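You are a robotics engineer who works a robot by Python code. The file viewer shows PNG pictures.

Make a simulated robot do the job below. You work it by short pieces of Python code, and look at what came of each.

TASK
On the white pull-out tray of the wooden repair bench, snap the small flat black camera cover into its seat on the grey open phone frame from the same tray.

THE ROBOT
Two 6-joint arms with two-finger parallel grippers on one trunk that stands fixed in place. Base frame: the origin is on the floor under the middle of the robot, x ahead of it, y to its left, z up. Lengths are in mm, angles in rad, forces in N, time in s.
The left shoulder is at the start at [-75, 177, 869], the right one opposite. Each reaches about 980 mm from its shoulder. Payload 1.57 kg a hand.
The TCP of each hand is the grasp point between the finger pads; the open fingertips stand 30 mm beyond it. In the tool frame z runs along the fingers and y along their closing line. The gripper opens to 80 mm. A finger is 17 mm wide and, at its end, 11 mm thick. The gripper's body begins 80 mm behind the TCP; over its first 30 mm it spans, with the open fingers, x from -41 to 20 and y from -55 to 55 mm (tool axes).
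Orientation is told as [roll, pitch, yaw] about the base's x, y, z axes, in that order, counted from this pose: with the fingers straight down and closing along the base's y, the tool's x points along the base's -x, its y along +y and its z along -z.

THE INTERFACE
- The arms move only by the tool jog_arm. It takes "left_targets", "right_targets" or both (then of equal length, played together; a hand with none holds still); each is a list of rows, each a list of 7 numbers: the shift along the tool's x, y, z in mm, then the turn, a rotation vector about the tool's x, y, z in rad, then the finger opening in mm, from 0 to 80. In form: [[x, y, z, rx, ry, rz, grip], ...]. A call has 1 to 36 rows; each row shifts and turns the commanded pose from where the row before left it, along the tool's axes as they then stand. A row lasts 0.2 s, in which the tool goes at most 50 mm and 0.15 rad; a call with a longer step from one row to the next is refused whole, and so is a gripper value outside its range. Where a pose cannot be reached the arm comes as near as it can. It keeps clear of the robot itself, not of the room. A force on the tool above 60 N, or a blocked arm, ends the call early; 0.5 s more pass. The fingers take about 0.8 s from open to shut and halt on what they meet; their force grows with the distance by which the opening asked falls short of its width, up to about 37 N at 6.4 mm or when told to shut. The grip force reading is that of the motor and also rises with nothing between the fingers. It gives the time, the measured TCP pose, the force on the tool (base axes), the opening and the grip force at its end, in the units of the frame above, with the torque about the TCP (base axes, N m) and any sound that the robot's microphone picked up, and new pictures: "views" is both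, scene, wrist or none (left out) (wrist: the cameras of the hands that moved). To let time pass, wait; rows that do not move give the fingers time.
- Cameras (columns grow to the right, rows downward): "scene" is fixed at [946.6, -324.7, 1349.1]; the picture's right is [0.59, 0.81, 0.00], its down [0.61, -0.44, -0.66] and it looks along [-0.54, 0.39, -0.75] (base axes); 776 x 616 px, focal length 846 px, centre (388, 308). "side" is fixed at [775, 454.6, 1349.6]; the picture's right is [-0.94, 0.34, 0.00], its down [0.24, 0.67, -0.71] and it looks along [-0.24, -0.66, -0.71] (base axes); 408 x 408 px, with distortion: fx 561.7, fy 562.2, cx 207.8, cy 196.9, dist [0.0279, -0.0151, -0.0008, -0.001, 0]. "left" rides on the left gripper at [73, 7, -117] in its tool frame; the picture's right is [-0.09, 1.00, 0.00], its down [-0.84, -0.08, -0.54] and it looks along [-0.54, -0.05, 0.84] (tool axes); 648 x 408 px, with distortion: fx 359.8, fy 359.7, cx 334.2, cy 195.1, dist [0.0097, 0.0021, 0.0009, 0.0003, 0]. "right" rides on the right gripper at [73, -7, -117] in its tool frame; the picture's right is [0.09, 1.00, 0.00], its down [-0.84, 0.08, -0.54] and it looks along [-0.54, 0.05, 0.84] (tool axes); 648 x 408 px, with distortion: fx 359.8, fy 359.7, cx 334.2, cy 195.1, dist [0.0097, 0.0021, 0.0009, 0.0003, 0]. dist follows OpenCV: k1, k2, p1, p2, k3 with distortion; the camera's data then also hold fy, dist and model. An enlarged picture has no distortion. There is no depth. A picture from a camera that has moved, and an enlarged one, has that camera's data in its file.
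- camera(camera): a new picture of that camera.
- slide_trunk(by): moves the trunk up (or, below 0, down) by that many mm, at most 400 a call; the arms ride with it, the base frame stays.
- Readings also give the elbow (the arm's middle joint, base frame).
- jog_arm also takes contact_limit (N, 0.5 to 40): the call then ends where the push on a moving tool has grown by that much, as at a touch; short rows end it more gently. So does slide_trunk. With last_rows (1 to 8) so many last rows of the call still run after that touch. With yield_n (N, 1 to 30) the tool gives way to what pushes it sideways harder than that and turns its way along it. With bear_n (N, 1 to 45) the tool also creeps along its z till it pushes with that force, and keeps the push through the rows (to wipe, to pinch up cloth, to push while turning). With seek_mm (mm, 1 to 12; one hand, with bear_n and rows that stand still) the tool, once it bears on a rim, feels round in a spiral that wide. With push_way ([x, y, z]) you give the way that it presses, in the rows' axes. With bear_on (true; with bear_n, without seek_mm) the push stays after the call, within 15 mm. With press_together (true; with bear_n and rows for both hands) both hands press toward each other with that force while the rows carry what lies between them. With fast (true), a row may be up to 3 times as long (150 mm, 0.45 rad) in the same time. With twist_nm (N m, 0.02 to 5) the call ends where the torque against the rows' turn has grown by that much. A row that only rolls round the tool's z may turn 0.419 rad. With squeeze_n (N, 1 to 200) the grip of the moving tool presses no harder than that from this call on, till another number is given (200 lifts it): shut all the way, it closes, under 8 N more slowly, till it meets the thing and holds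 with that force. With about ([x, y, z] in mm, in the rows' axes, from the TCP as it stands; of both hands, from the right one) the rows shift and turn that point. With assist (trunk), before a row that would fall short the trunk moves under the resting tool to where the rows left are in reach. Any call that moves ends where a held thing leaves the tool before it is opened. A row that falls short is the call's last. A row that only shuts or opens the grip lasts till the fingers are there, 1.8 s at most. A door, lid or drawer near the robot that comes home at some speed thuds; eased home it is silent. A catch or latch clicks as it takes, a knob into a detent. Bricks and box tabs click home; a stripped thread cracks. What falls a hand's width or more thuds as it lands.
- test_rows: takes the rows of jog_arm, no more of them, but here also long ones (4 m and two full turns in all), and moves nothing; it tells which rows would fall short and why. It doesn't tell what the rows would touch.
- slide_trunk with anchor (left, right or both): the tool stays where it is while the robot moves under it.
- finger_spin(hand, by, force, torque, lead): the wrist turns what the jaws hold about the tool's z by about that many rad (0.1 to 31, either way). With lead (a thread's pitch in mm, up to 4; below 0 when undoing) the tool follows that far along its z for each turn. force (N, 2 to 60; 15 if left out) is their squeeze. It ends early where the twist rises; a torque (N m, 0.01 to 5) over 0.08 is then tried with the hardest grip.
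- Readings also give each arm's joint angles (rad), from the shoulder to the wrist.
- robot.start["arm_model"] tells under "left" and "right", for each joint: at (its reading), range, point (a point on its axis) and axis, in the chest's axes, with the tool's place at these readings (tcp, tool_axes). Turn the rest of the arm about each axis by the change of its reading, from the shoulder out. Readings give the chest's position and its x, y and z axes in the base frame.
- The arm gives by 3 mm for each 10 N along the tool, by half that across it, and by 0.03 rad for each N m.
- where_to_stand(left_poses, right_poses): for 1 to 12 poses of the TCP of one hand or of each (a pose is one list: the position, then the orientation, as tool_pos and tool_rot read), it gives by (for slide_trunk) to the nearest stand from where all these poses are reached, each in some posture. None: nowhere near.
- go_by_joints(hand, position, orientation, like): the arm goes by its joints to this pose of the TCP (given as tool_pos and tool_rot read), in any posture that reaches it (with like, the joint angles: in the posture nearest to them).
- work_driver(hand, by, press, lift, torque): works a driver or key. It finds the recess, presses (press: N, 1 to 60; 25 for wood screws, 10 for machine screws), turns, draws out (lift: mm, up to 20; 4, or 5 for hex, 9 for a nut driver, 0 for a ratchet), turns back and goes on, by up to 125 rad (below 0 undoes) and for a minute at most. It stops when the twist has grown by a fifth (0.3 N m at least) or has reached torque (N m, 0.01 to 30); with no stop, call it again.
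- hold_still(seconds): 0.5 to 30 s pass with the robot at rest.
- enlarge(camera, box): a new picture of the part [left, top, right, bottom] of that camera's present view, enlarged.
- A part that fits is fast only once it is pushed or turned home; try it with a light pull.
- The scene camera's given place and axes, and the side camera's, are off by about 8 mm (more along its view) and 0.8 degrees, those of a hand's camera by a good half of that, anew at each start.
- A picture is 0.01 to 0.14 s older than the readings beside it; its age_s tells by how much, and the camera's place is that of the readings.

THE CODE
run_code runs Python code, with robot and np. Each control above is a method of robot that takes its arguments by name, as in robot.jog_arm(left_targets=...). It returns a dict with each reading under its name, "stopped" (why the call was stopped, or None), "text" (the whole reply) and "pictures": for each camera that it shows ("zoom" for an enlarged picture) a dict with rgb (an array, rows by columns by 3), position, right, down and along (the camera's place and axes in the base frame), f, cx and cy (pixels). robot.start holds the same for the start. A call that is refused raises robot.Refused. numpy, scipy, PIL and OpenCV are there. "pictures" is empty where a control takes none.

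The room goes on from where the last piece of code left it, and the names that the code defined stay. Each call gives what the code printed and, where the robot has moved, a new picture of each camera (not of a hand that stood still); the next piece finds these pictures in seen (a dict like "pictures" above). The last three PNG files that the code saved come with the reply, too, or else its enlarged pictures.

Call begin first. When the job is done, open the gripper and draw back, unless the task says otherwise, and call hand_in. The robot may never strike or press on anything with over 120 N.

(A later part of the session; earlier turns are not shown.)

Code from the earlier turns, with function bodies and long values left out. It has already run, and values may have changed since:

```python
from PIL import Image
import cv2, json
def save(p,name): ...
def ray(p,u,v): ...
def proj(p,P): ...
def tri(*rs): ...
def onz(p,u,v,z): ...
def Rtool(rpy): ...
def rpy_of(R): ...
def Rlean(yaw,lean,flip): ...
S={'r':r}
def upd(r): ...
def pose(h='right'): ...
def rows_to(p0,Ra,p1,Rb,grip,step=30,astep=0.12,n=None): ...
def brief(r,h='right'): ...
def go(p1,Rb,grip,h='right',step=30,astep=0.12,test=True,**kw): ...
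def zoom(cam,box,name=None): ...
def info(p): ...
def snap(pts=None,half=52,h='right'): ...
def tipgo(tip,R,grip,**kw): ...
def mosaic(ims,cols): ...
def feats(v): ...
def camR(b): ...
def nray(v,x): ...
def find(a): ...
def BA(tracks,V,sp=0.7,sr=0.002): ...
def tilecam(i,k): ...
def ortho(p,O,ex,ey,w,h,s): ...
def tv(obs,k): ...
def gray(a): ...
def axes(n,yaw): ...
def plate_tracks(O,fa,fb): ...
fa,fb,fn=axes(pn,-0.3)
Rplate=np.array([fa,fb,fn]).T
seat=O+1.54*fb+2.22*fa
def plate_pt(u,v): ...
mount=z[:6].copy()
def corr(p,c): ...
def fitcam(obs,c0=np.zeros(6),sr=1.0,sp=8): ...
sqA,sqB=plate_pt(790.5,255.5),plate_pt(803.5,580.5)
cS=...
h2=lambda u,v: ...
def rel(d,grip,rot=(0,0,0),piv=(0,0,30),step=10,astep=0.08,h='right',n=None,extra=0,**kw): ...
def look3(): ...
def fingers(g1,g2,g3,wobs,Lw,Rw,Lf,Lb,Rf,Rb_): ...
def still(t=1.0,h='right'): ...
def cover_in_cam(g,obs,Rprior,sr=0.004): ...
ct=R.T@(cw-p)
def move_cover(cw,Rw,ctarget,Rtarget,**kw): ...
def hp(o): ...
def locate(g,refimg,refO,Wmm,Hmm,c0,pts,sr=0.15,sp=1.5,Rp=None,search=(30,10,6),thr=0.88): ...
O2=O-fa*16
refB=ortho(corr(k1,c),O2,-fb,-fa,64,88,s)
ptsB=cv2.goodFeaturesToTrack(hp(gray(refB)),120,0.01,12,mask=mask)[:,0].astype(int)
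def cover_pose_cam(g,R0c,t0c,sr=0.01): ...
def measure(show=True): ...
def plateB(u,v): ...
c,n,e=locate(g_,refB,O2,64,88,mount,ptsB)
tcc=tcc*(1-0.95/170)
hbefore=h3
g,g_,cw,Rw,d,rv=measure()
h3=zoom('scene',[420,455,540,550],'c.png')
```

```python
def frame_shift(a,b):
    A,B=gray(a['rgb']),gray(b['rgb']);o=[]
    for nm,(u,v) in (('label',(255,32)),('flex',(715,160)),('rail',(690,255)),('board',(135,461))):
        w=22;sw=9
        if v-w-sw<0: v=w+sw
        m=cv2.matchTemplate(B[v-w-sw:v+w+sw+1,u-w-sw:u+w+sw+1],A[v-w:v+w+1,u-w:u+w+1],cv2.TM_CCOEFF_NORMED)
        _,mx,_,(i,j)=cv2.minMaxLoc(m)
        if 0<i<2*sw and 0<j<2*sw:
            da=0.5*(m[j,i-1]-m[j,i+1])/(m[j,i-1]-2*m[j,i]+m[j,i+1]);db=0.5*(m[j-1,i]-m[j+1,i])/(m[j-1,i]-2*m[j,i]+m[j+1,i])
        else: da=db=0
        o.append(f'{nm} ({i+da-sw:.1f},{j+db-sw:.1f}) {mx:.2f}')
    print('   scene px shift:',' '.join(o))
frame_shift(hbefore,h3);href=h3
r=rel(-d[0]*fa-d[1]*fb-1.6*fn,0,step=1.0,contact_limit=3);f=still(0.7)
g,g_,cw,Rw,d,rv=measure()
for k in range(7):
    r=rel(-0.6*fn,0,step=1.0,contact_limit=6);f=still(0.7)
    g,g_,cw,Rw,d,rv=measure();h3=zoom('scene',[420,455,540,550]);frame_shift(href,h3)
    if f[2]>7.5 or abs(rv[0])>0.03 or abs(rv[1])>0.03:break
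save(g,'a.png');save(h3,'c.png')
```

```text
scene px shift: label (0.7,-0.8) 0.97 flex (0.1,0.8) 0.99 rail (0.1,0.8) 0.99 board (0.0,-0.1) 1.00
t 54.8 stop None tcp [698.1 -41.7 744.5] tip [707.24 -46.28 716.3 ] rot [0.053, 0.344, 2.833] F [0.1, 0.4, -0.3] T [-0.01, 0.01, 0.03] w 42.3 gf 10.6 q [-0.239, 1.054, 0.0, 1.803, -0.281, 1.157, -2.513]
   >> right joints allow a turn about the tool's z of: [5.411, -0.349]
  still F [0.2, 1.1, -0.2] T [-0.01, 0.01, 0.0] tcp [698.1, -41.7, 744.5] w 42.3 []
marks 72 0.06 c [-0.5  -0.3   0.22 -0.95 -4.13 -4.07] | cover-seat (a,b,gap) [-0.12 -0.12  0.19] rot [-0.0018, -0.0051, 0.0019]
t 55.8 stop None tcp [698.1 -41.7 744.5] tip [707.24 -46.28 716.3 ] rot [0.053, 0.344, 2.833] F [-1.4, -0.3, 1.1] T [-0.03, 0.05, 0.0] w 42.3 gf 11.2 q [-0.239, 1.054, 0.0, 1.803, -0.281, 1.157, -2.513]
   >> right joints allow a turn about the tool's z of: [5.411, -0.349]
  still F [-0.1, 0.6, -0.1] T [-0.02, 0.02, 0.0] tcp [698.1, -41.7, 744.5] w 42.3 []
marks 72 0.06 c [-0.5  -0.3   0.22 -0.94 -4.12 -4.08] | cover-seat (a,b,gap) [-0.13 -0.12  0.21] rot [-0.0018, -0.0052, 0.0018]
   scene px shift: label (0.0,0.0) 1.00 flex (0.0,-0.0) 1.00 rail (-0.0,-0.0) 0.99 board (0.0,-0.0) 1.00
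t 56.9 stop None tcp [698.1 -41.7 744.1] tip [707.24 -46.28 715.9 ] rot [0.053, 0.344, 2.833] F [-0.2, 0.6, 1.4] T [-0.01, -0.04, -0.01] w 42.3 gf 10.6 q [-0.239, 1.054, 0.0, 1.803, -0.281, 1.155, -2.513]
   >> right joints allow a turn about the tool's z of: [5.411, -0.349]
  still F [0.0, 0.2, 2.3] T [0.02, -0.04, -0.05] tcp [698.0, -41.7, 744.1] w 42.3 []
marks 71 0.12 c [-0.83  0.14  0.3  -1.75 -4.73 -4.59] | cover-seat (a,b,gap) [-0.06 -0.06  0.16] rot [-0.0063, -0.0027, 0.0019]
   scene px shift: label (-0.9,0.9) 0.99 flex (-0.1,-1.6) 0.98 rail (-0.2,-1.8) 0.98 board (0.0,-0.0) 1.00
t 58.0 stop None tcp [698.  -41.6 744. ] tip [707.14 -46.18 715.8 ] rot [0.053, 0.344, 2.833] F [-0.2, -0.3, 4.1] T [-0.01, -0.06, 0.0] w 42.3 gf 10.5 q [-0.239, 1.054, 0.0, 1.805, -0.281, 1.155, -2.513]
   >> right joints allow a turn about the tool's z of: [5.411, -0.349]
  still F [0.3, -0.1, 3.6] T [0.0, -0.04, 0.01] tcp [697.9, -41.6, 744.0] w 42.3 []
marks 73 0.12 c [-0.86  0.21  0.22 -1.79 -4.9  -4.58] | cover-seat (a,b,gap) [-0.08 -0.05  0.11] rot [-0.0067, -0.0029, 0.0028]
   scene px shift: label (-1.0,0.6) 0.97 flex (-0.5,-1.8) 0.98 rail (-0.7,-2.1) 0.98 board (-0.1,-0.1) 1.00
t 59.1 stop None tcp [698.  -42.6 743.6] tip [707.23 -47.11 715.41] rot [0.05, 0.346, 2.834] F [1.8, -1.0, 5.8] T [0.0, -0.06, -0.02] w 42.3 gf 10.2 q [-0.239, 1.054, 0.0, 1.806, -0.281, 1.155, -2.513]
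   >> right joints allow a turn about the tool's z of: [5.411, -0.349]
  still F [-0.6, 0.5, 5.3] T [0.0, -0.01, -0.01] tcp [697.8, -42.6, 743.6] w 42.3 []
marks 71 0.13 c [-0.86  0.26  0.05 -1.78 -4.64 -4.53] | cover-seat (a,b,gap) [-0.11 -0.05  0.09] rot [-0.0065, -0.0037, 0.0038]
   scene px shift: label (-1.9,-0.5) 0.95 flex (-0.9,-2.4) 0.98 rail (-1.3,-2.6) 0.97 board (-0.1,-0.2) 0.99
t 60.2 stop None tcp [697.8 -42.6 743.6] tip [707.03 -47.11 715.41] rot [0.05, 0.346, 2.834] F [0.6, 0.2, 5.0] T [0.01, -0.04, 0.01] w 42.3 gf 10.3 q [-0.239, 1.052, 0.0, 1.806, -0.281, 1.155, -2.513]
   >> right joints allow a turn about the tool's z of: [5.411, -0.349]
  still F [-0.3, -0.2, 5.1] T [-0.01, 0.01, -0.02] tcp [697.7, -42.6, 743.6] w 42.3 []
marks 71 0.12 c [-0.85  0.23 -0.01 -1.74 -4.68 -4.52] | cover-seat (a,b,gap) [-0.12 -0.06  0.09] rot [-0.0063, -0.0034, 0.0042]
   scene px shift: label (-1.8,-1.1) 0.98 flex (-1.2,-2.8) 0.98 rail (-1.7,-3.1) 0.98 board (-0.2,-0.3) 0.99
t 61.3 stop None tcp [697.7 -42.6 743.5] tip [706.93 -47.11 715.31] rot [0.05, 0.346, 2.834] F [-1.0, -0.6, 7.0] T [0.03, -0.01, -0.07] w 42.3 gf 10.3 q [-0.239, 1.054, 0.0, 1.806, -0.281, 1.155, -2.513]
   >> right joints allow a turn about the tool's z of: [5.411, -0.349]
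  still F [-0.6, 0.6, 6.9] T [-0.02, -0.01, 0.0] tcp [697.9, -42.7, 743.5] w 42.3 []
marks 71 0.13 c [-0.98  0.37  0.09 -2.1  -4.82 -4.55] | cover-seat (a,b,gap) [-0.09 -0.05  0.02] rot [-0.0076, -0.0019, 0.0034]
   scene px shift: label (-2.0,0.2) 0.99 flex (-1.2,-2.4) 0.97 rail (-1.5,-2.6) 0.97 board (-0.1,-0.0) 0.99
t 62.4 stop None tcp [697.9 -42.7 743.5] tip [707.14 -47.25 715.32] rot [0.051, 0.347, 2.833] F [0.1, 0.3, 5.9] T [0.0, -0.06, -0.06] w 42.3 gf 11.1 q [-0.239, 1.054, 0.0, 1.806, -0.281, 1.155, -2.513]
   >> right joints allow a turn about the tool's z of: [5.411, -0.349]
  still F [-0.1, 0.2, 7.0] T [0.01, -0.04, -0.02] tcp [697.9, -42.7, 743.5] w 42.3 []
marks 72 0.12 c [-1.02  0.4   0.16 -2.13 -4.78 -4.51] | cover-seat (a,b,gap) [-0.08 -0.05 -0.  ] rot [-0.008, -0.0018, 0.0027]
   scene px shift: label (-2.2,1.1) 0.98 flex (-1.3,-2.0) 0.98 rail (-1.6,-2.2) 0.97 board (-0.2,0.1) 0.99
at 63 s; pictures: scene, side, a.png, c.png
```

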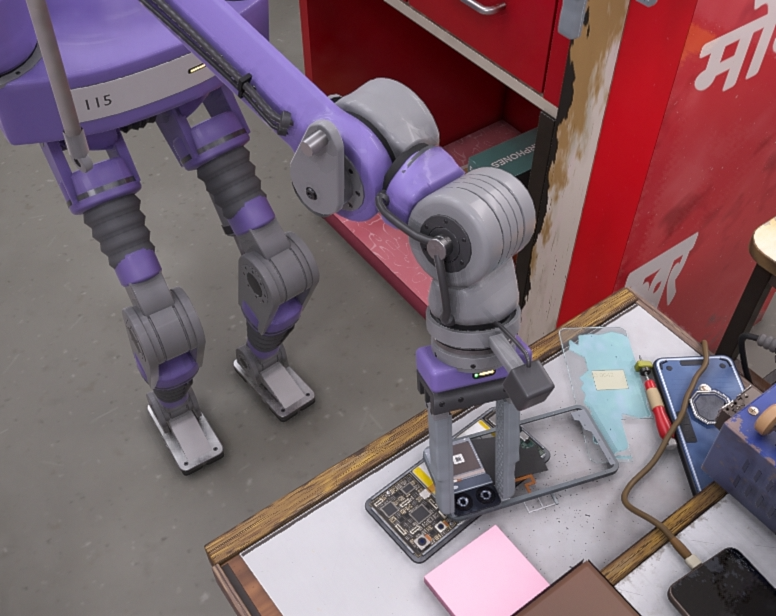

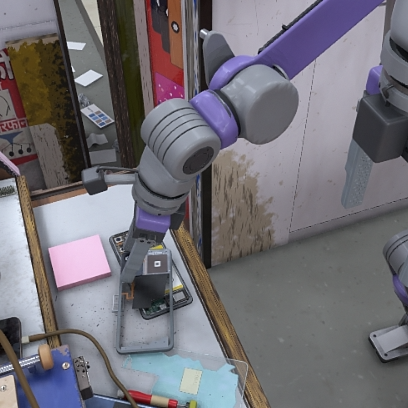

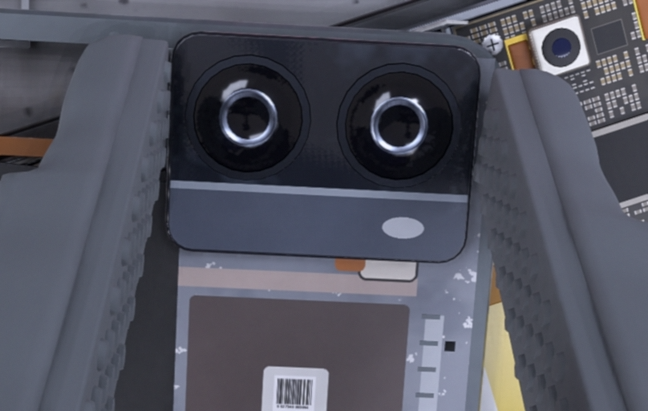

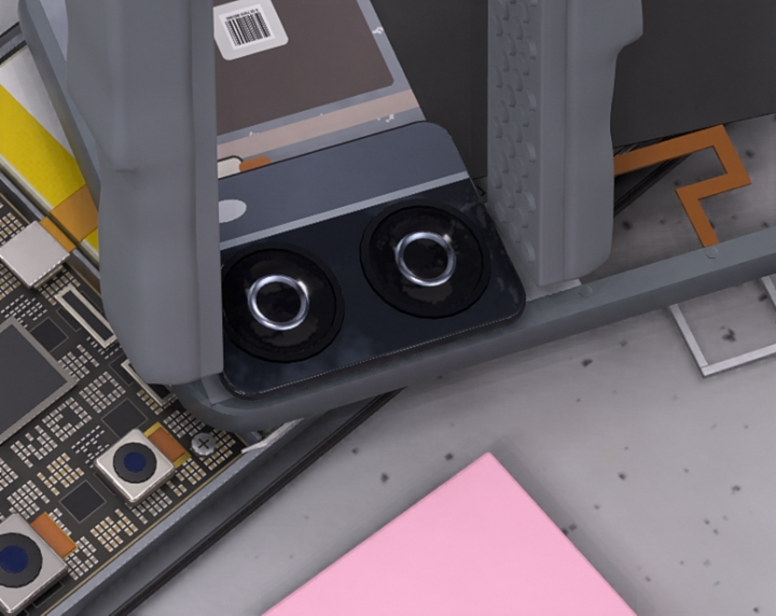

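```python
LOG=[]
def zoom(cam,box,name=None):
    rr=robot.enlarge(camera=cam,box=[int(round(b)) for b in box]);p=rr['pictures']['zoom']
    if 'heard' in rr['text']: print('ZOOM heard:',rr['text'])
    if name: save(p,name)
    return p
for k in range(6):
    r=rel(-0.8*fn,0,step=1.0,contact_limit=8);f=still(0.7)
    g,g_,cw,Rw,d,rv=measure();h3=zoom('scene',[420,455,540,550]);frame_shift(href,h3)
    if f[2]>13 or 'heard' in r['text'] or abs(rv[0])>0.03 or abs(rv[1])>0.03:break
save(g,'a.png');save(h3,'c.png')
```

```text
t 63.5 stop None tcp [696.5 -41.4 742.8] tip [705.78 -45.94 714.63] rot [0.051, 0.348, 2.835] F [1.0, 0.3, 9.5] T [-0.05, -0.09, 0.05] w 42.6 gf 10.3 q [-0.239, 1.054, 0.0, 1.81, -0.283, 1.154, -2.513]
   >> right joints allow a turn about the tool's z of: [5.411, -0.349]
  still F [2.1, -0.3, 8.9] T [-0.01, -0.08, -0.01] tcp [696.4, -41.4, 742.8] w 42.1 []
marks 71 0.13 c [-2.47  1.51  0.23 -4.15 -7.52 -4.79] | cover-seat (a,b,gap) [-0.08 -0.02 -0.32] rot [-0.0205, 0.0097, 0.0042]
   scene px shift: label (-3.8,1.8) 0.97 flex (-1.7,-5.2) 0.94 rail (-2.2,-5.6) 0.96 board (-0.4,-0.1) 0.99
t 64.6 stop None tcp [696.4 -41.4 742.8] tip [705.68 -45.94 714.63] rot [0.051, 0.348, 2.835] F [0.3, 1.0, 10.1] T [0.01, -0.01, -0.02] w 42.1 gf 10.2 q [-0.239, 1.054, 0.0, 1.81, -0.283, 1.154, -2.513]
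   >> right joints allow a turn about the tool's z of: [5.411, -0.349]
  still F [0.5, 0.5, 9.8] T [0.01, -0.05, -0.02] tcp [696.4, -41.5, 742.8] w 42.1 []
marks 71 0.12 c [-2.54  1.41  0.16 -3.86 -8.01 -5.24] | cover-seat (a,b,gap) [-0.07 -0.02 -0.34] rot [-0.0204, 0.011, 0.0039]
   scene px shift: label (-4.0,2.1) 0.98 flex (-1.9,-5.0) 0.94 rail (-2.5,-5.4) 0.96 board (-0.5,-0.0) 0.98
t 65.7 stop None tcp [696.4 -41.5 742.6] tip [705.68 -46.04 714.43] rot [0.051, 0.348, 2.835] F [-0.2, 0.1, 10.8] T [-0.04, -0.06, -0.01] w 42.1 gf 11.2 q [-0.239, 1.056, 0.0, 1.808, -0.283, 1.154, -2.513]
   >> right joints allow a turn about the tool's z of: [5.411, -0.349]
  still F [-1.1, 0.6, 12.2] T [-0.04, -0.06, -0.02] tcp [696.4, -41.5, 742.6] w 42.1 []
marks 71 0.13 c [-2.81  1.69  0.19 -4.37 -8.44 -5.23] | cover-seat (a,b,gap) [-0.07 -0.01 -0.46] rot [-0.0239, 0.0126, 0.004]
   scene px shift: label (-4.8,2.4) 0.94 flex (-2.1,-5.1) 0.92 rail (-2.8,-5.7) 0.96 board (-0.7,0.2) 0.99
t 66.8 stop None tcp [696.3 -41.5 742.4] tip [705.5  -46.09 714.22] rot [0.053, 0.346, 2.834] F [0.4, 1.0, 15.0] T [-0.02, -0.1, 0.04] w 42.4 gf 10.8 q [-0.239, 1.056, 0.0, 1.81, -0.283, 1.154, -2.513]
   >> right joints allow a turn about the tool's z of: [5.411, -0.349]
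  still F [1.0, 0.4, 14.0] T [-0.03, -0.08, 0.01] tcp [696.3, -41.6, 742.4] w 42.2 []
marks 71 0.13 c [-3.19  2.3   0.47 -5.46 -8.27 -5.5 ] | cover-seat (a,b,gap) [-0.07  0.01 -0.68] rot [-0.0308, 0.0166, 0.0046]
   scene px shift: label (-5.2,3.8) 0.94 flex (-2.5,-6.0) 0.86 rail (-3.2,-6.7) 0.97 board (-0.9,0.2) 0.99
at 68 s; pictures: scene, side, a.png, c.png
```

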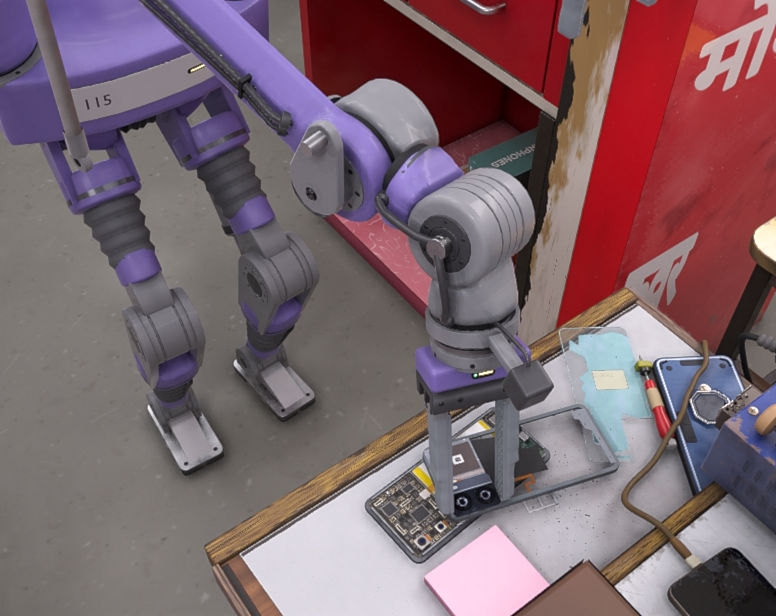

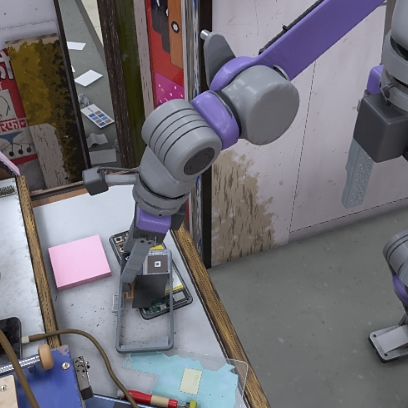

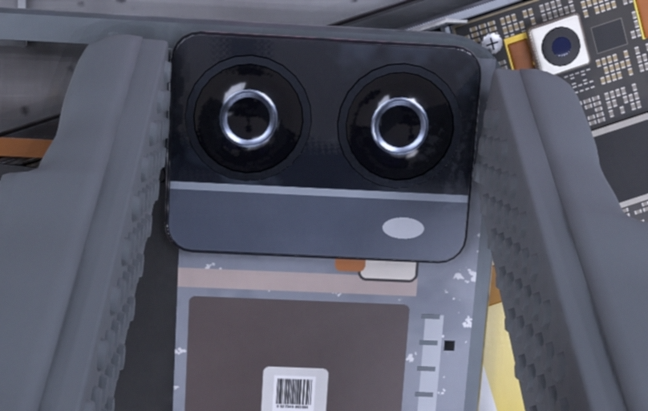

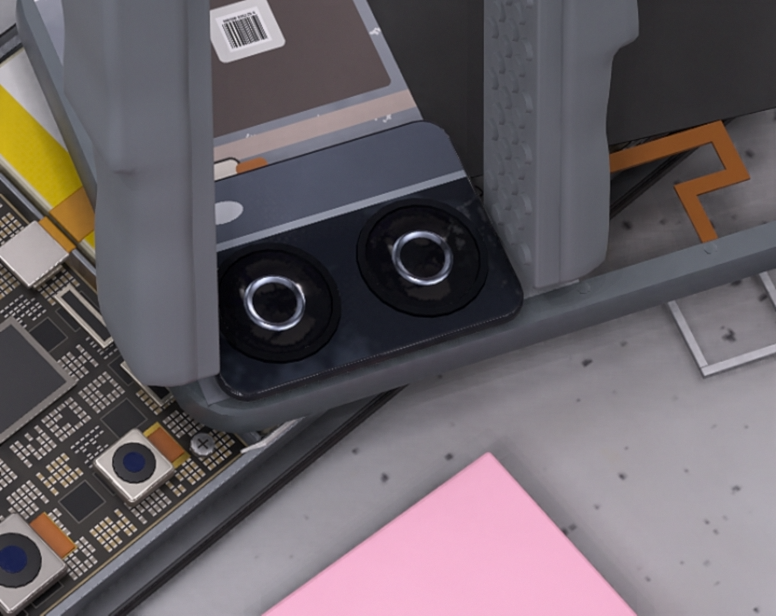

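```python
for k in range(14):
    dz=1.2 if f[2]>4 else 0.4
    r=rel(dz*fn,0,step=1.2);f=still(0.7)
    g,g_,cw,Rw,d,rv=measure();h3=zoom('scene',[420,455,540,550]);frame_shift(href,h3)
    if 'heard' in r['text'] or f[2]<0.8 and k>5:break
save(g,'a.png');save(h3,'c.png')
```

```text
t 68.0 stop None tcp [696.4 -41.6 742.5] tip [705.57 -46.19 714.31] rot [0.054, 0.345, 2.836] F [-1.3, -0.8, 11.1] T [-0.1, 0.02, -0.02] w 42.2 gf 10.3 q [-0.241, 1.058, 0.0, 1.806, -0.284, 1.155, -2.512]
   >> right joints allow a turn about the tool's z of: [5.411, -0.349]
  still F [-1.1, -0.6, 12.2] T [-0.07, 0.01, 0.0] tcp [696.6, -41.5, 742.4] w 42.2 []
marks 70 0.14 c [-2.95  2.06  0.39 -5.94 -8.56 -5.96] | cover-seat (a,b,gap) [-0.03  0.02 -0.68] rot [-0.0305, 0.017, 0.0024]
   scene px shift: label (-4.4,4.1) 0.94 flex (-1.8,-5.7) 0.89 rail (-2.2,-6.0) 0.97 board (-0.5,0.5) 0.97
t 69.2 stop None tcp [696.4 -41.5 742.5] tip [705.6  -46.11 714.32] rot [0.054, 0.346, 2.835] F [1.9, 0.2, 10.1] T [-0.08, -0.11, 0.01] w 42.2 gf 10.4 q [-0.241, 1.054, 0.0, 1.81, -0.284, 1.154, -2.512]
   >> right joints allow a turn about the tool's z of: [5.411, -0.349]
  still F [1.3, -0.6, 9.6] T [-0.06, -0.07, 0.03] tcp [696.3, -41.5, 742.5] w 42.2 []
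marks 72 0.13 c [-3.52  2.19  0.46 -5.98 -9.96 -5.04] | cover-seat (a,b,gap) [-0.07  0.01 -0.62] rot [-0.0309, 0.0171, 0.0047]
   scene px shift: label (-5.1,3.0) 0.97 flex (-2.1,-6.9) 0.85 rail (-3.0,-7.5) 0.96 board (-0.7,-0.0) 0.99
t 70.5 stop None tcp [696.3 -41.5 742.7] tip [705.47 -46.1  714.51] rot [0.054, 0.345, 2.835] F [-1.4, -1.5, 5.6] T [-0.07, 0.05, 0.02] w 42.2 gf 10.6 q [-0.241, 1.054, 0.0, 1.808, -0.284, 1.155, -2.512]
   >> right joints allow a turn about the tool's z of: [5.411, -0.349]
  still F [-1.0, -0.2, 5.0] T [-0.07, 0.01, 0.02] tcp [696.4, -41.2, 742.7] w 42.2 []
marks 73 0.13 c [-3.25  2.28  0.48 -6.85 -9.28 -5.57] | cover-seat (a,b,gap) [-0.03  0.14 -0.57] rot [-0.0305, 0.0199, 0.0038]
   scene px shift: label (-4.1,2.0) 0.97 flex (-1.3,-7.1) 0.86 rail (-2.1,-7.9) 0.97 board (-0.5,-0.4) 0.97
t 71.7 stop None tcp [696.4 -41.2 742.8] tip [705.57 -45.78 714.61] rot [0.053, 0.345, 2.834] F [0.5, 0.1, 2.7] T [-0.01, -0.06, 0.02] w 42.2 gf 10.3 q [-0.241, 1.054, 0.0, 1.808, -0.284, 1.157, -2.512]
   >> right joints allow a turn about the tool's z of: [5.411, -0.349]
  still F [0.8, -0.4, 2.9] T [-0.01, -0.03, 0.03] tcp [696.3, -41.2, 742.8] w 42.2 []
marks 72 0.14 c [-3.36  2.4   0.37 -6.42 -9.   -4.54] | cover-seat (a,b,gap) [-0.06  0.14 -0.51] rot [-0.0299, 0.0221, 0.0047]
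   scene px shift: label (-4.2,1.5) 0.95 flex (-1.1,-8.2) 0.84 rail (-2.0,-9.0) 0.97 board (-0.4,-0.6) 0.97
t 72.7 stop None tcp [696.3 -41.2 742.8] tip [705.52 -45.83 714.63] rot [0.054, 0.347, 2.834] F [1.0, 0.0, 2.9] T [-0.02, -0.02, 0.03] w 42.2 gf 10.1 q [-0.241, 1.052, 0.0, 1.808, -0.283, 1.155, -2.513]
   >> right joints allow a turn about the tool's z of: [5.411, -0.349]
  still F [-0.7, -0.9, 3.7] T [-0.05, -0.01, 0.01] tcp [696.3, -41.2, 742.8] w 42.2 []
marks 71 0.13 c [-3.34  2.39  0.35 -6.41 -8.98 -4.55] | cover-seat (a,b,gap) [-0.07  0.14 -0.5 ] rot [-0.0298, 0.022, 0.0049]
   scene px shift: label (-4.2,1.3) 0.96 flex (-1.2,-8.3) 0.84 rail (-2.0,-9.0) 0.97 board (-0.5,-0.7) 0.98
t 73.8 stop None tcp [697.1 -41.7 743.5] tip [706.24 -46.29 715.3 ] rot [0.054, 0.344, 2.835] F [-0.5, -0.4, 0.6] T [0.02, -0.01, 0.01] w 42.2 gf 10.7 q [-0.239, 1.054, 0.0, 1.805, -0.281, 1.157, -2.513]
   >> right joints allow a turn about the tool's z of: [5.411, -0.349]
  still F [-0.7, 0.2, 0.3] T [0.01, 0.04, 0.0] tcp [697.1, -41.8, 743.5] w 42.2 []
marks 73 0.13 c [-3.68  2.31  0.46 -7.22 -9.83 -4.39] | cover-seat (a,b,gap) [ 0.84 -0.13 -0.39] rot [-0.0301, 0.0248, 0.0047]
   scene px shift: label (-4.3,1.4) 0.94 flex (-1.2,-8.5) 0.80 rail (-2.0,-9.0) 0.97 board (-0.5,-0.7) 0.98
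t 74.8 stop None tcp [697.1 -41.8 743.5] tip [706.24 -46.39 715.3 ] rot [0.054, 0.344, 2.835] F [0.3, 0.0, 1.0] T [0.0, 0.01, 0.01] w 42.2 gf 10.1 q [-0.239, 1.056, 0.0, 1.805, -0.281, 1.155, -2.513]
   >> right joints allow a turn about the tool's z of: [5.411, -0.349]
  still F [1.6, 0.6, -0.1] T [-0.03, -0.03, 0.02] tcp [697.1, -41.8, 743.5] w 42.2 []
marks 73 0.14 c [-3.67  2.31  0.46 -7.21 -9.81 -4.39] | cover-seat (a,b,gap) [ 0.84 -0.14 -0.39] rot [-0.0301, 0.0247, 0.0047]
   scene px shift: label (-4.2,1.6) 0.94 flex (-1.3,-8.3) 0.81 rail (-2.0,-9.0) 0.97 board (-0.6,-0.7) 0.98
at 76 s; pictures: scene, side, a.png, c.png
```

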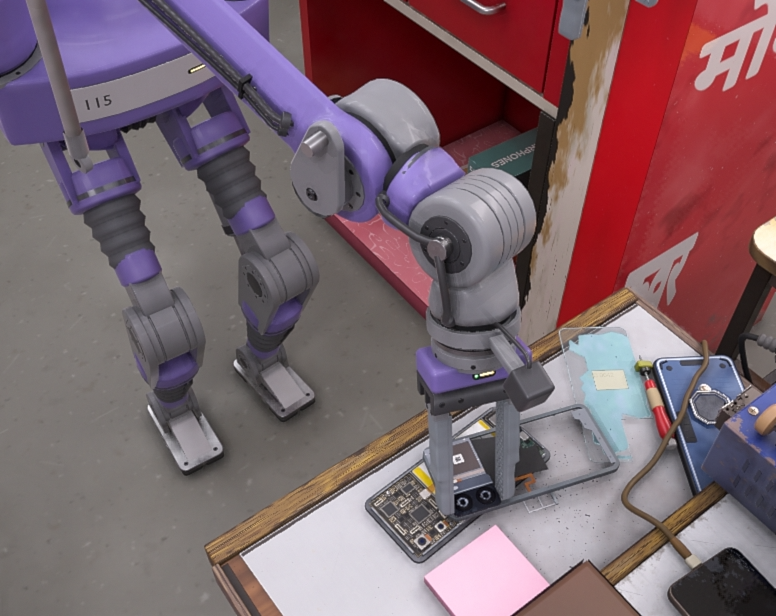

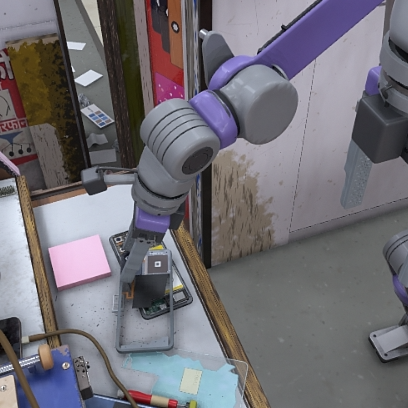

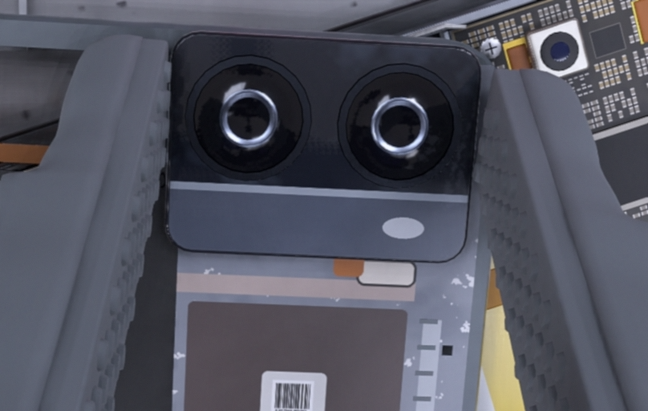

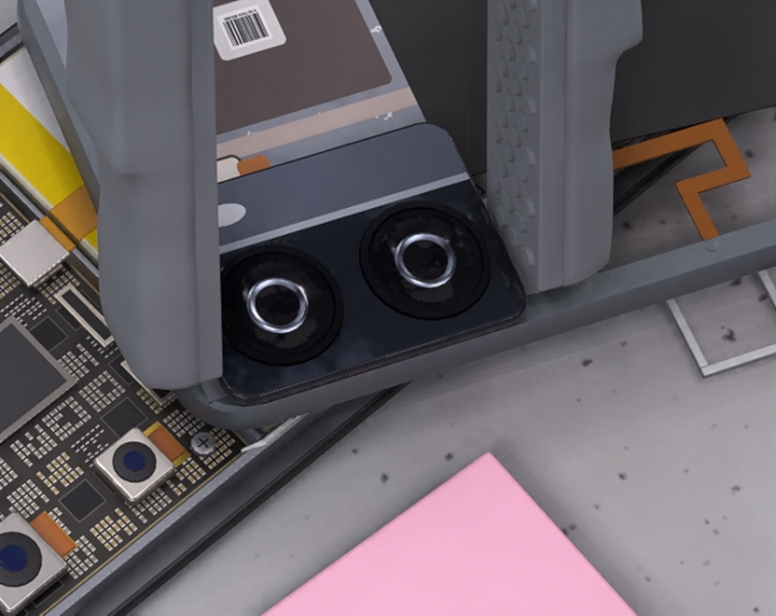

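```python
r=rel(3*fn,0,step=0.5);f=still(0.7)
r=rel(9*fn,0,step=2);f=still(0.7)
g,g_,cw,Rw,d,rv=measure();h3=zoom('scene',[420,455,540,550]);frame_shift(href,h3)
g1=zoom('right',[254,115,414,215],'a.png');save(h3,'c.png')
zoom('scene',[400,385,640,565],'b.png');
```

```text
t 76.8 stop None tcp [697.2 -42.5 747.2] tip [706.34 -47.09 719.  ] rot [0.054, 0.344, 2.835] F [-1.0, -1.1, 0.1] T [-0.02, 0.01, -0.02] w 42.2 gf 10.3 q [-0.239, 1.049, 0.0, 1.799, -0.281, 1.155, -2.513]
   >> right joints allow a turn about the tool's z of: [5.411, -0.349]
  still F [0.1, -0.5, 0.4] T [-0.01, -0.02, 0.01] tcp [697.3, -42.5, 747.1] w 42.2 []
t 79.0 stop None tcp [698.1 -42.1 755.5] tip [707.24 -46.69 727.3 ] rot [0.054, 0.344, 2.835] F [0.1, 0.4, 0.0] T [0.01, 0.03, 0.02] w 42.2 gf 10.3 q [-0.241, 1.038, 0.0, 1.78, -0.281, 1.157, -2.513]
   >> right joints allow a turn about the tool's z of: [5.411, -0.349]
  still F [0.2, -0.1, -0.7] T [-0.03, -0.02, -0.03] tcp [698.1, -42.1, 755.5] w 42.2 []
marks 72 0.07 c [-0.49 -0.28 -0.01 -1.3  -3.86 -4.32] | cover-seat (a,b,gap) [ 0.42 -0.2  11.53] rot [-0.0004, -0.0037, 0.0048]
   scene px shift: label (-1.6,-3.3) 0.96 flex (-2.2,-1.7) 0.98 rail (-2.4,-1.9) 0.97 board (-0.6,-0.7) 0.98
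at 80 s; pictures: scene, right, side, a.png, c.png, b.png
```

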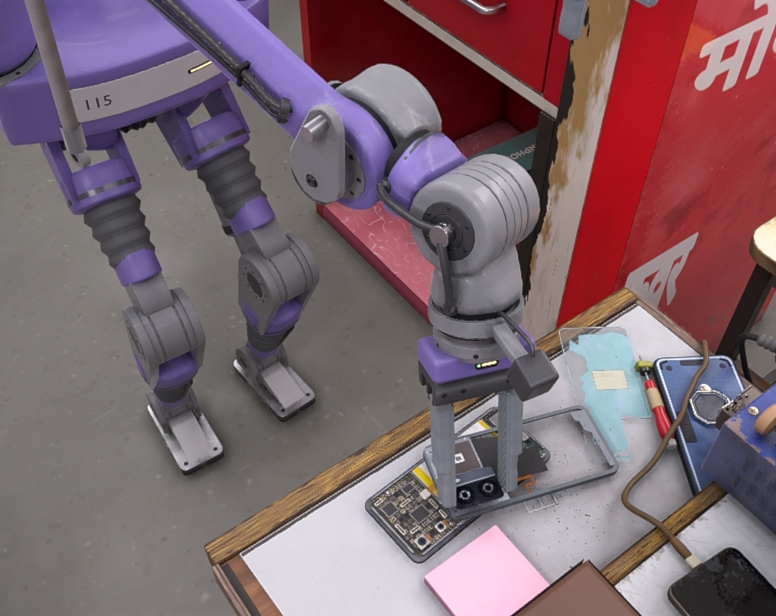

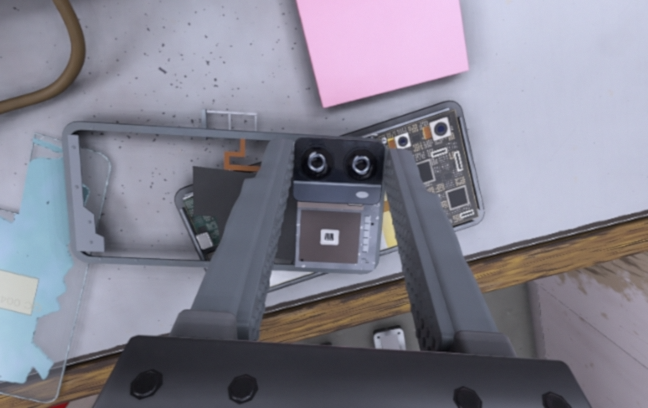

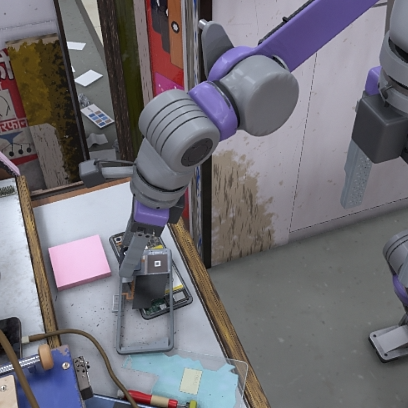

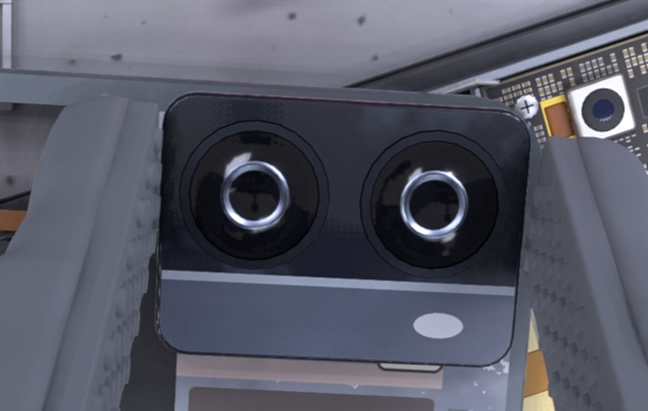

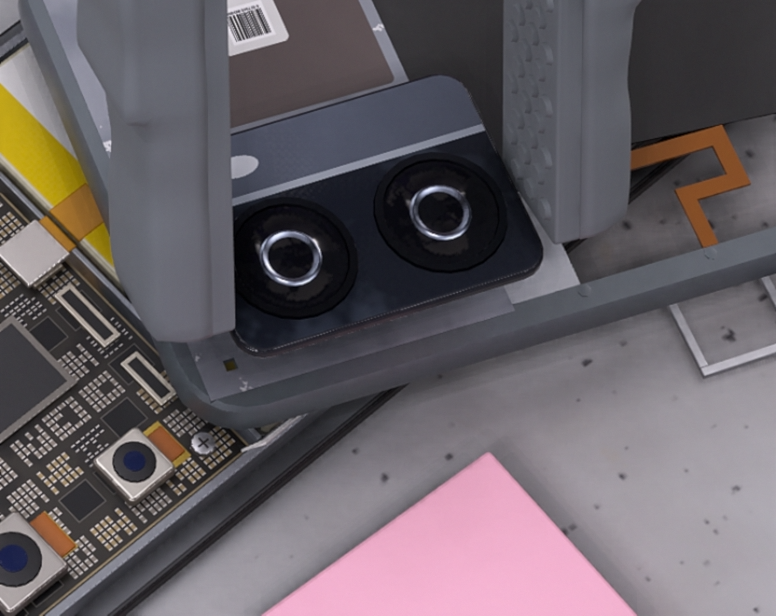

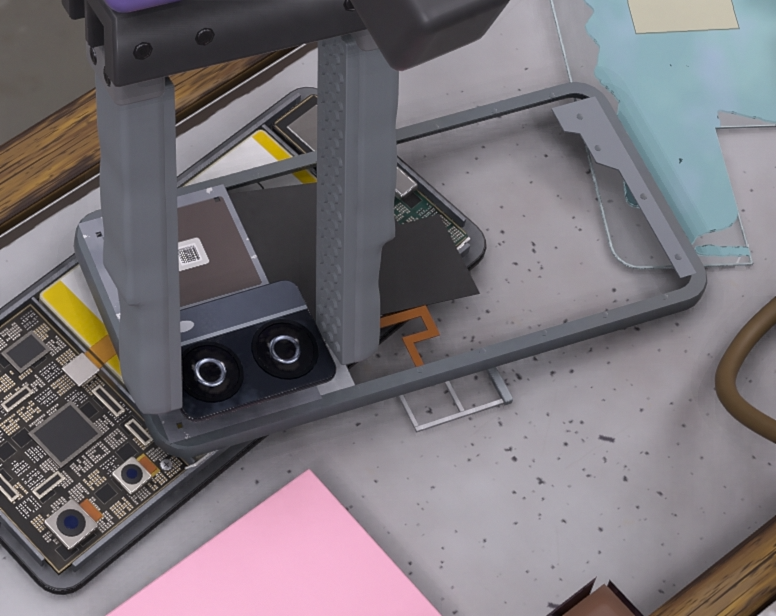

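```python
r=rel(-d[0]*fa-d[1]*fb-(d[2]-4)*fn,0,step=2,contact_limit=3);f=still(0.5)
g,g_,cw,Rw,d,rv=measure()
snapped=False
for k in range(10):
    dz=min(1.5,max(0.7,d[2]-0.3))
    r=rel(-0.6*d[0]*fa-0.6*d[1]*fb-dz*fn,0,step=1.5,contact_limit=3);t1=r['text'];f=still(0.7);t1+=S['r']['text']
    g,g_,cw,Rw,d,rv=measure()
    if 'heard' in t1 or f[2]>4.5:break
save(g,'a.png');h3=zoom('scene',[420,455,540,550],'c.png');frame_shift(href,h3)
```

```text
t 80.8 stop None tcp [697.6 -41.9 748.9] tip [706.74 -46.49 720.7 ] rot [0.054, 0.344, 2.835] F [0.0, -0.1, 0.3] T [0.0, -0.05, -0.01] w 42.2 gf 11.0 q [-0.241, 1.047, 0.0, 1.796, -0.281, 1.157, -2.512]
   >> right joints allow a turn about the tool's z of: [5.411, -0.349]
  still F [0.7, -1.0, 0.1] T [-0.02, -0.01, -0.01] tcp [697.6, -42.0, 748.7] w 42.2 []
marks 76 0.07 c [-0.47 -0.31 -0.03 -0.61 -3.55 -6.21] | cover-seat (a,b,gap) [-0.15  0.42  4.27] rot [-0.002, -0.0049, 0.0052]
t 82.0 stop None tcp [698.4 -42.5 747.2] tip [707.54 -47.09 719.  ] rot [0.054, 0.344, 2.835] F [-0.5, 0.1, 1.7] T [-0.02, 0.0, 0.0] w 42.2 gf 10.8 q [-0.239, 1.052, 0.0, 1.796, -0.281, 1.157, -2.513]
   >> right joints allow a turn about the tool's z of: [5.411, -0.349]
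  still F [-1.1, -0.1, 0.4] T [-0.01, -0.01, -0.05] tcp [698.4, -42.5, 747.2] w 42.2 []
marks 76 0.06 c [-0.48 -0.33 -0.13 -1.96 -3.88 -3.64] | cover-seat (a,b,gap) [0.83 0.19 2.82] rot [-0.0021, -0.0055, 0.0053]
t 83.6 stop None tcp [697.  -41.5 746.3] tip [706.14 -46.09 718.1 ] rot [0.054, 0.344, 2.835] F [-0.3, 0.5, -0.4] T [0.02, -0.03, 0.01] w 42.2 gf 10.7 q [-0.239, 1.047, 0.0, 1.805, -0.281, 1.155, -2.513]
   >> right joints allow a turn about the tool's z of: [5.411, -0.349]
  still F [-0.3, -0.4, -0.3] T [-0.03, -0.01, -0.02] tcp [697.1, -41.6, 746.4] w 42.2 []
marks 75 0.07 c [-0.48 -0.33 -0.05 -1.61 -3.84 -4.4 ] | cover-seat (a,b,gap) [-0.35 -0.46  1.61] rot [-0.0016, -0.005, 0.0051]
t 85.0 stop None tcp [696.9 -42.3 744.5] tip [706.04 -46.89 716.3 ] rot [0.054, 0.344, 2.835] F [0.5, 0.0, -0.4] T [-0.01, -0.01, -0.02] w 42.2 gf 10.1 q [-0.241, 1.052, 0.0, 1.805, -0.281, 1.157, -2.513]
   >> right joints allow a turn about the tool's z of: [5.411, -0.349]
  still F [0.7, 1.0, 0.7] T [0.02, 0.01, 0.03] tcp [696.9, -42.5, 744.6] w 42.2 []
marks 76 0.09 c [-0.43 -0.23 -0.11 -0.37 -4.79 -4.38] | cover-seat (a,b,gap) [-0.02  0.01  0.02] rot [-0.0005, -0.0039, 0.0048]
t 87.1 stop None tcp [696.  -42.4 743.4] tip [705.14 -46.99 715.2 ] rot [0.054, 0.344, 2.835] F [-0.5, 0.8, 0.8] T [-0.02, -0.02, -0.05] w 42.2 gf 10.6 q [-0.239, 1.054, 0.0, 1.806, -0.281, 1.157, -2.513]
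   >> right joints allow a turn about the tool's z of: [5.411, -0.349]
  still F [-0.6, 0.6, 0.4] T [-0.02, -0.02, -0.01] tcp [696.0, -42.4, 743.4] w 42.2 []
marks 72 0.12 c [-3.53  2.18  0.26 -5.81 -9.56 -4.68] | cover-seat (a,b,gap) [ 0.26  0.31 -0.38] rot [-0.0294, 0.0245, 0.0047]
t 88.1 stop None tcp [696.  -42.4 743.4] tip [705.14 -46.99 715.2 ] rot [0.054, 0.344, 2.835] F [-0.5, 0.7, 0.5] T [-0.02, 0.01, -0.02] w 42.2 gf 10.0 q [-0.239, 1.054, 0.0, 1.806, -0.281, 1.157, -2.513]
   >> right joints allow a turn about the tool's z of: [5.411, -0.349]
  still F [0.0, -0.6, 0.2] T [0.0, 0.0, -0.02] tcp [696.0, -42.4, 743.4] w 42.2 []
marks 72 0.12 c [-3.53  2.17  0.26 -5.8  -9.56 -4.68] | cover-seat (a,b,gap) [ 0.26  0.3  -0.38] rot [-0.0294, 0.0245, 0.0047]
t 89.2 stop None tcp [696.  -42.5 743.3] tip [705.14 -47.09 715.1 ] rot [0.054, 0.344, 2.835] F [-0.5, -0.7, 2.5] T [-0.03, -0.07, -0.02] w 42.2 gf 10.1 q [-0.239, 1.054, 0.0, 1.806, -0.281, 1.157, -2.513]
   >> right joints allow a turn about the tool's z of: [5.411, -0.349]
   >> heard: snap
  still F [1.2, -0.3, 2.9] T [-0.03, -0.04, -0.01] tcp [695.6, -42.6, 743.3] w 42.2 []
marks 72 0.13 c [-3.15  1.77  0.09 -5.04 -9.2  -4.92] | cover-seat (a,b,gap) [-0.03 -0.09 -0.35] rot [-0.0252, 0.0165, 0.0051]
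   scene px shift: label (-3.5,1.3) 0.94 flex (-1.2,-6.7) 0.90 rail (-1.9,-7.4) 0.96 board (-0.5,-0.7) 0.97
at 90 s; pictures: scene, right, side, a.png, c.png
```

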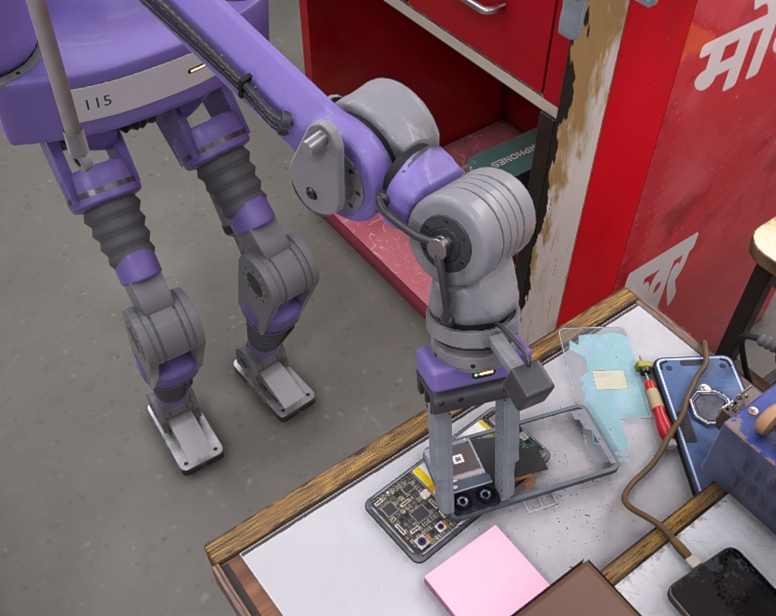

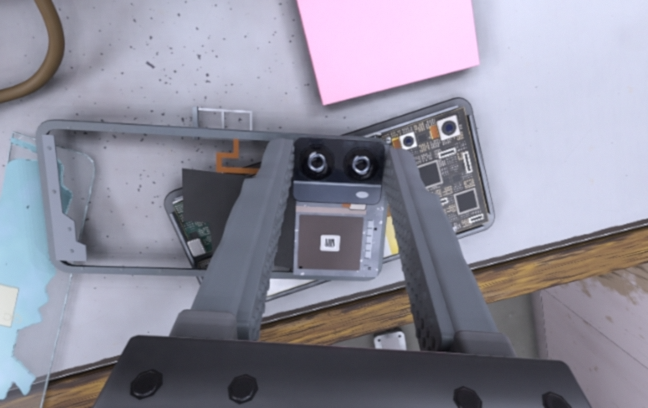

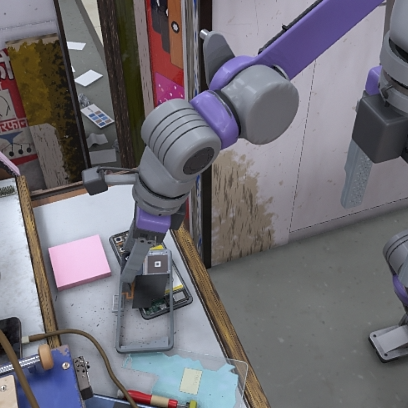

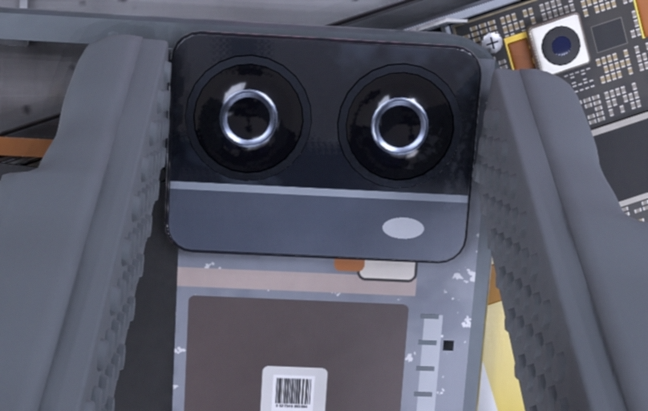

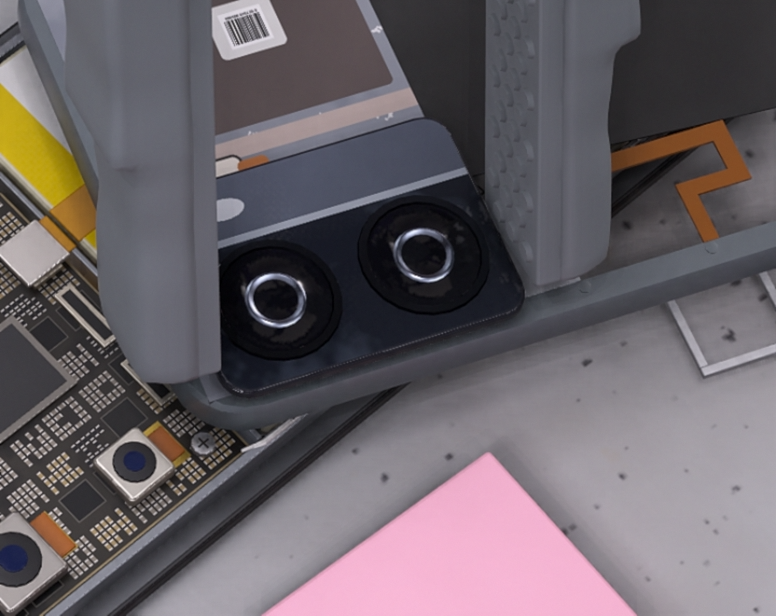

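```python
r=upd(robot.jog_arm(right_targets=[[0,0,0,0,0,0,46],[0,0,0,0,0,0,50],[0,0,0,0,0,0,50]]));brief(r);f=still(0.7)
h3=zoom('scene',[420,455,540,550]);frame_shift(href,h3)
r=rel(3*fn,50,step=0.5);f=still(0.5)
r=rel(17*fn,50,step=4);f=still(0.5)
g=zoom('right',[244,128,434,248],'a.png');h3=zoom('scene',[420,455,540,550],'c.png');frame_shift(href,h3)
```

```text
t 90.7 stop None tcp [696.5 -42.  742.7] tip [705.63 -46.54 714.49] rot [0.052, 0.343, 2.834] F [0.5, -0.4, 2.1] T [-0.08, 0.02, 0.03] w 50.3 gf 0.2 q [-0.241, 1.056, 0.0, 1.806, -0.281, 1.159, -2.513]
   >> right joints allow a turn about the tool's z of: [5.411, -0.349]
  still F [1.8, -0.7, 3.3] T [-0.05, -0.02, 0.01] tcp [696.4, -42.0, 742.7] w 50.3 []
   scene px shift: label (-9.0,3.0) 0.59 flex (-9.0,-8.0) 0.51 rail (-9.0,-9.0) 0.84 board (-0.8,-0.9) 0.98
t 93.1 stop None tcp [696.  -41.7 746.1] tip [705.08 -46.21 717.87] rot [0.052, 0.341, 2.835] F [-0.1, 0.1, 0.7] T [0.02, 0.0, -0.02] w 50.3 gf 0.2 q [-0.239, 1.051, 0.0, 1.801, -0.279, 1.157, -2.513]
   >> right joints allow a turn about the tool's z of: [5.411, -0.349]
  still F [0.1, -0.3, -0.2] T [-0.03, 0.02, -0.02] tcp [696.1, -41.9, 746.0] w 50.3 []
t 94.8 stop None tcp [698.7 -41.4 761.5] tip [707.78 -45.91 733.27] rot [0.052, 0.341, 2.835] F [0.2, 0.7, 0.6] T [-0.01, 0.01, -0.01] w 50.3 gf 0.0 q [-0.241, 1.026, 0.0, 1.768, -0.279, 1.159, -2.513]
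   >> right joints allow a turn about the tool's z of: [5.411, -0.349]
  still F [-0.3, -0.8, 0.5] T [0.0, 0.03, 0.02] tcp [698.7, -41.5, 761.2] w 50.3 []
   scene px shift: label (-9.0,-1.0) 0.67 flex (-9.0,1.0) 0.79 rail (-8.5,0.0) 0.84 board (-1.0,-0.9) 0.99
at 95 s; pictures: scene, right, side, a.png, c.png
```

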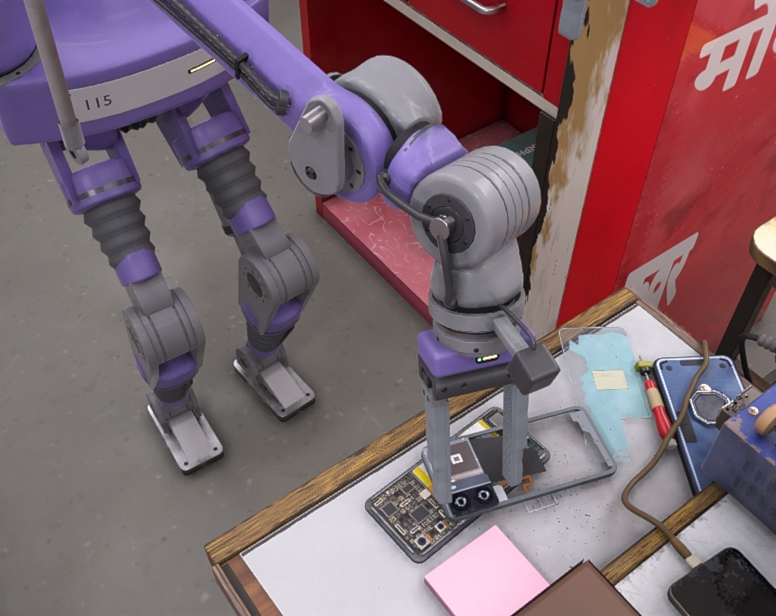

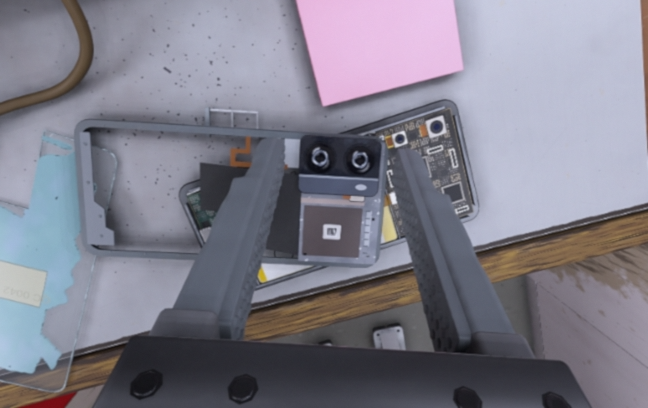

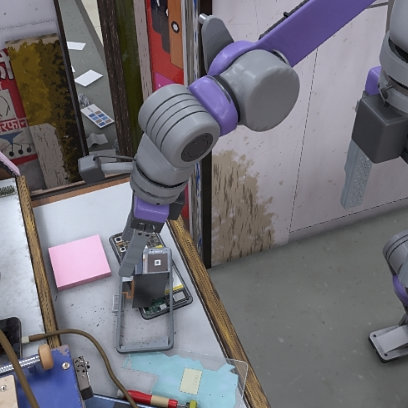

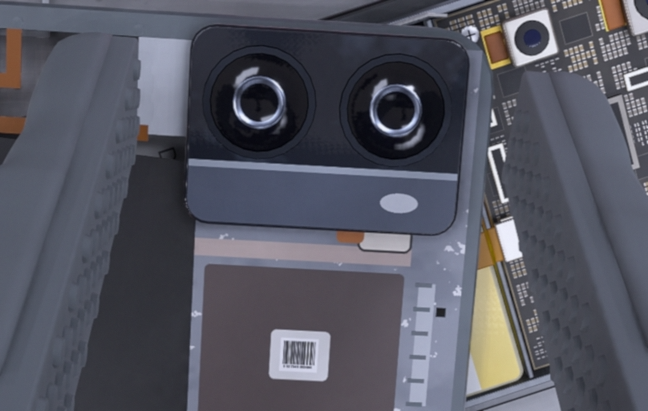

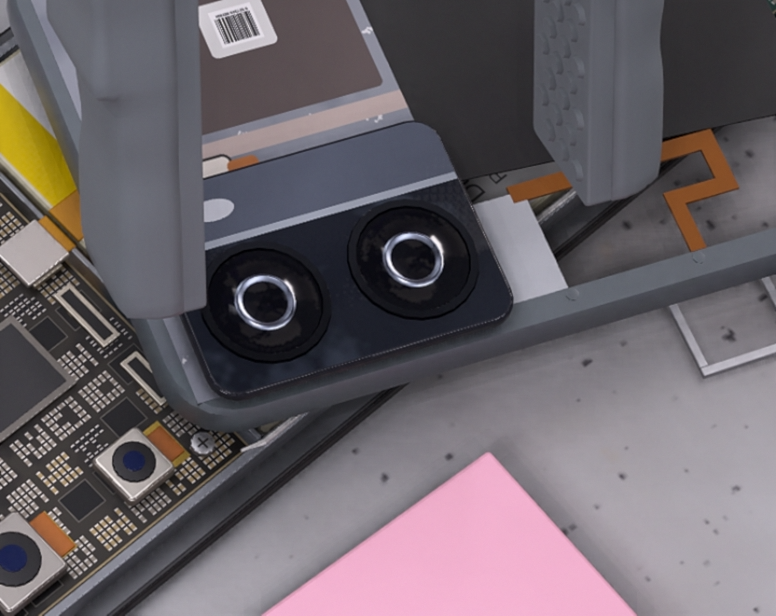

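```python
g_=zoom('right',[244,190,434,310])
c,n,e=locate(g_,refB,O2,64,88,mount,ptsB,sp=4,search=(45,10,6));print(c,n,e)
# scene camera against the moved plate: use the same rigid change as for the hand camera
q0=corr(g_,mount);q1=corr(g_,c)
Rm=camR(q1)@camR(q0).T;tm=q1['position']-Rm@q0['position']
print('frame moved (about) by',-(Rm@seat+tm-seat))
ov=ortho(corr(g,c),seat+2.3*fn,-fb,-fa,56,44,14).copy()
cx,cy=(56*14-1)/2,(44*14-1)/2
for b in (10.4,-10.4): cv2.drawMarker(ov,(int(round(cx-b*14)),int(round(cy-4.03*14))),(255,255,0),cv2.MARKER_CROSS,60,1)
cv2.rectangle(ov,(int(cx-21.2*14),int(cy-15.2*14)),(int(cx+21.2*14),int(cy+15.2*14)),(0,255,0),1)
Image.fromarray(ov).save('a.png')
for nm,a,b in (('L',(259.5,101.5),(413,260)),('R',(396,110),(266,301.5))):
    P,e=tri(ray(corr(g,mount),*a),ray(corr(h3,cS),*b));print(nm,P,Rplate.T@(P-seat),e)
```

```text
[-0.48 -0.3  -0.61 -3.75 -4.38 -3.11] 75 0.07354737269455272
frame moved (about) by [-1.64 -1.77  0.44]
L [707.38 -39.1  715.72] [3.37 8.37 2.5 ] [0.4, 0.4]
R [701.21 -58.9  717.11] [  3.27 -12.41   2.88] [0.45, 0.45]
at 95 s; pictures: a.png
```

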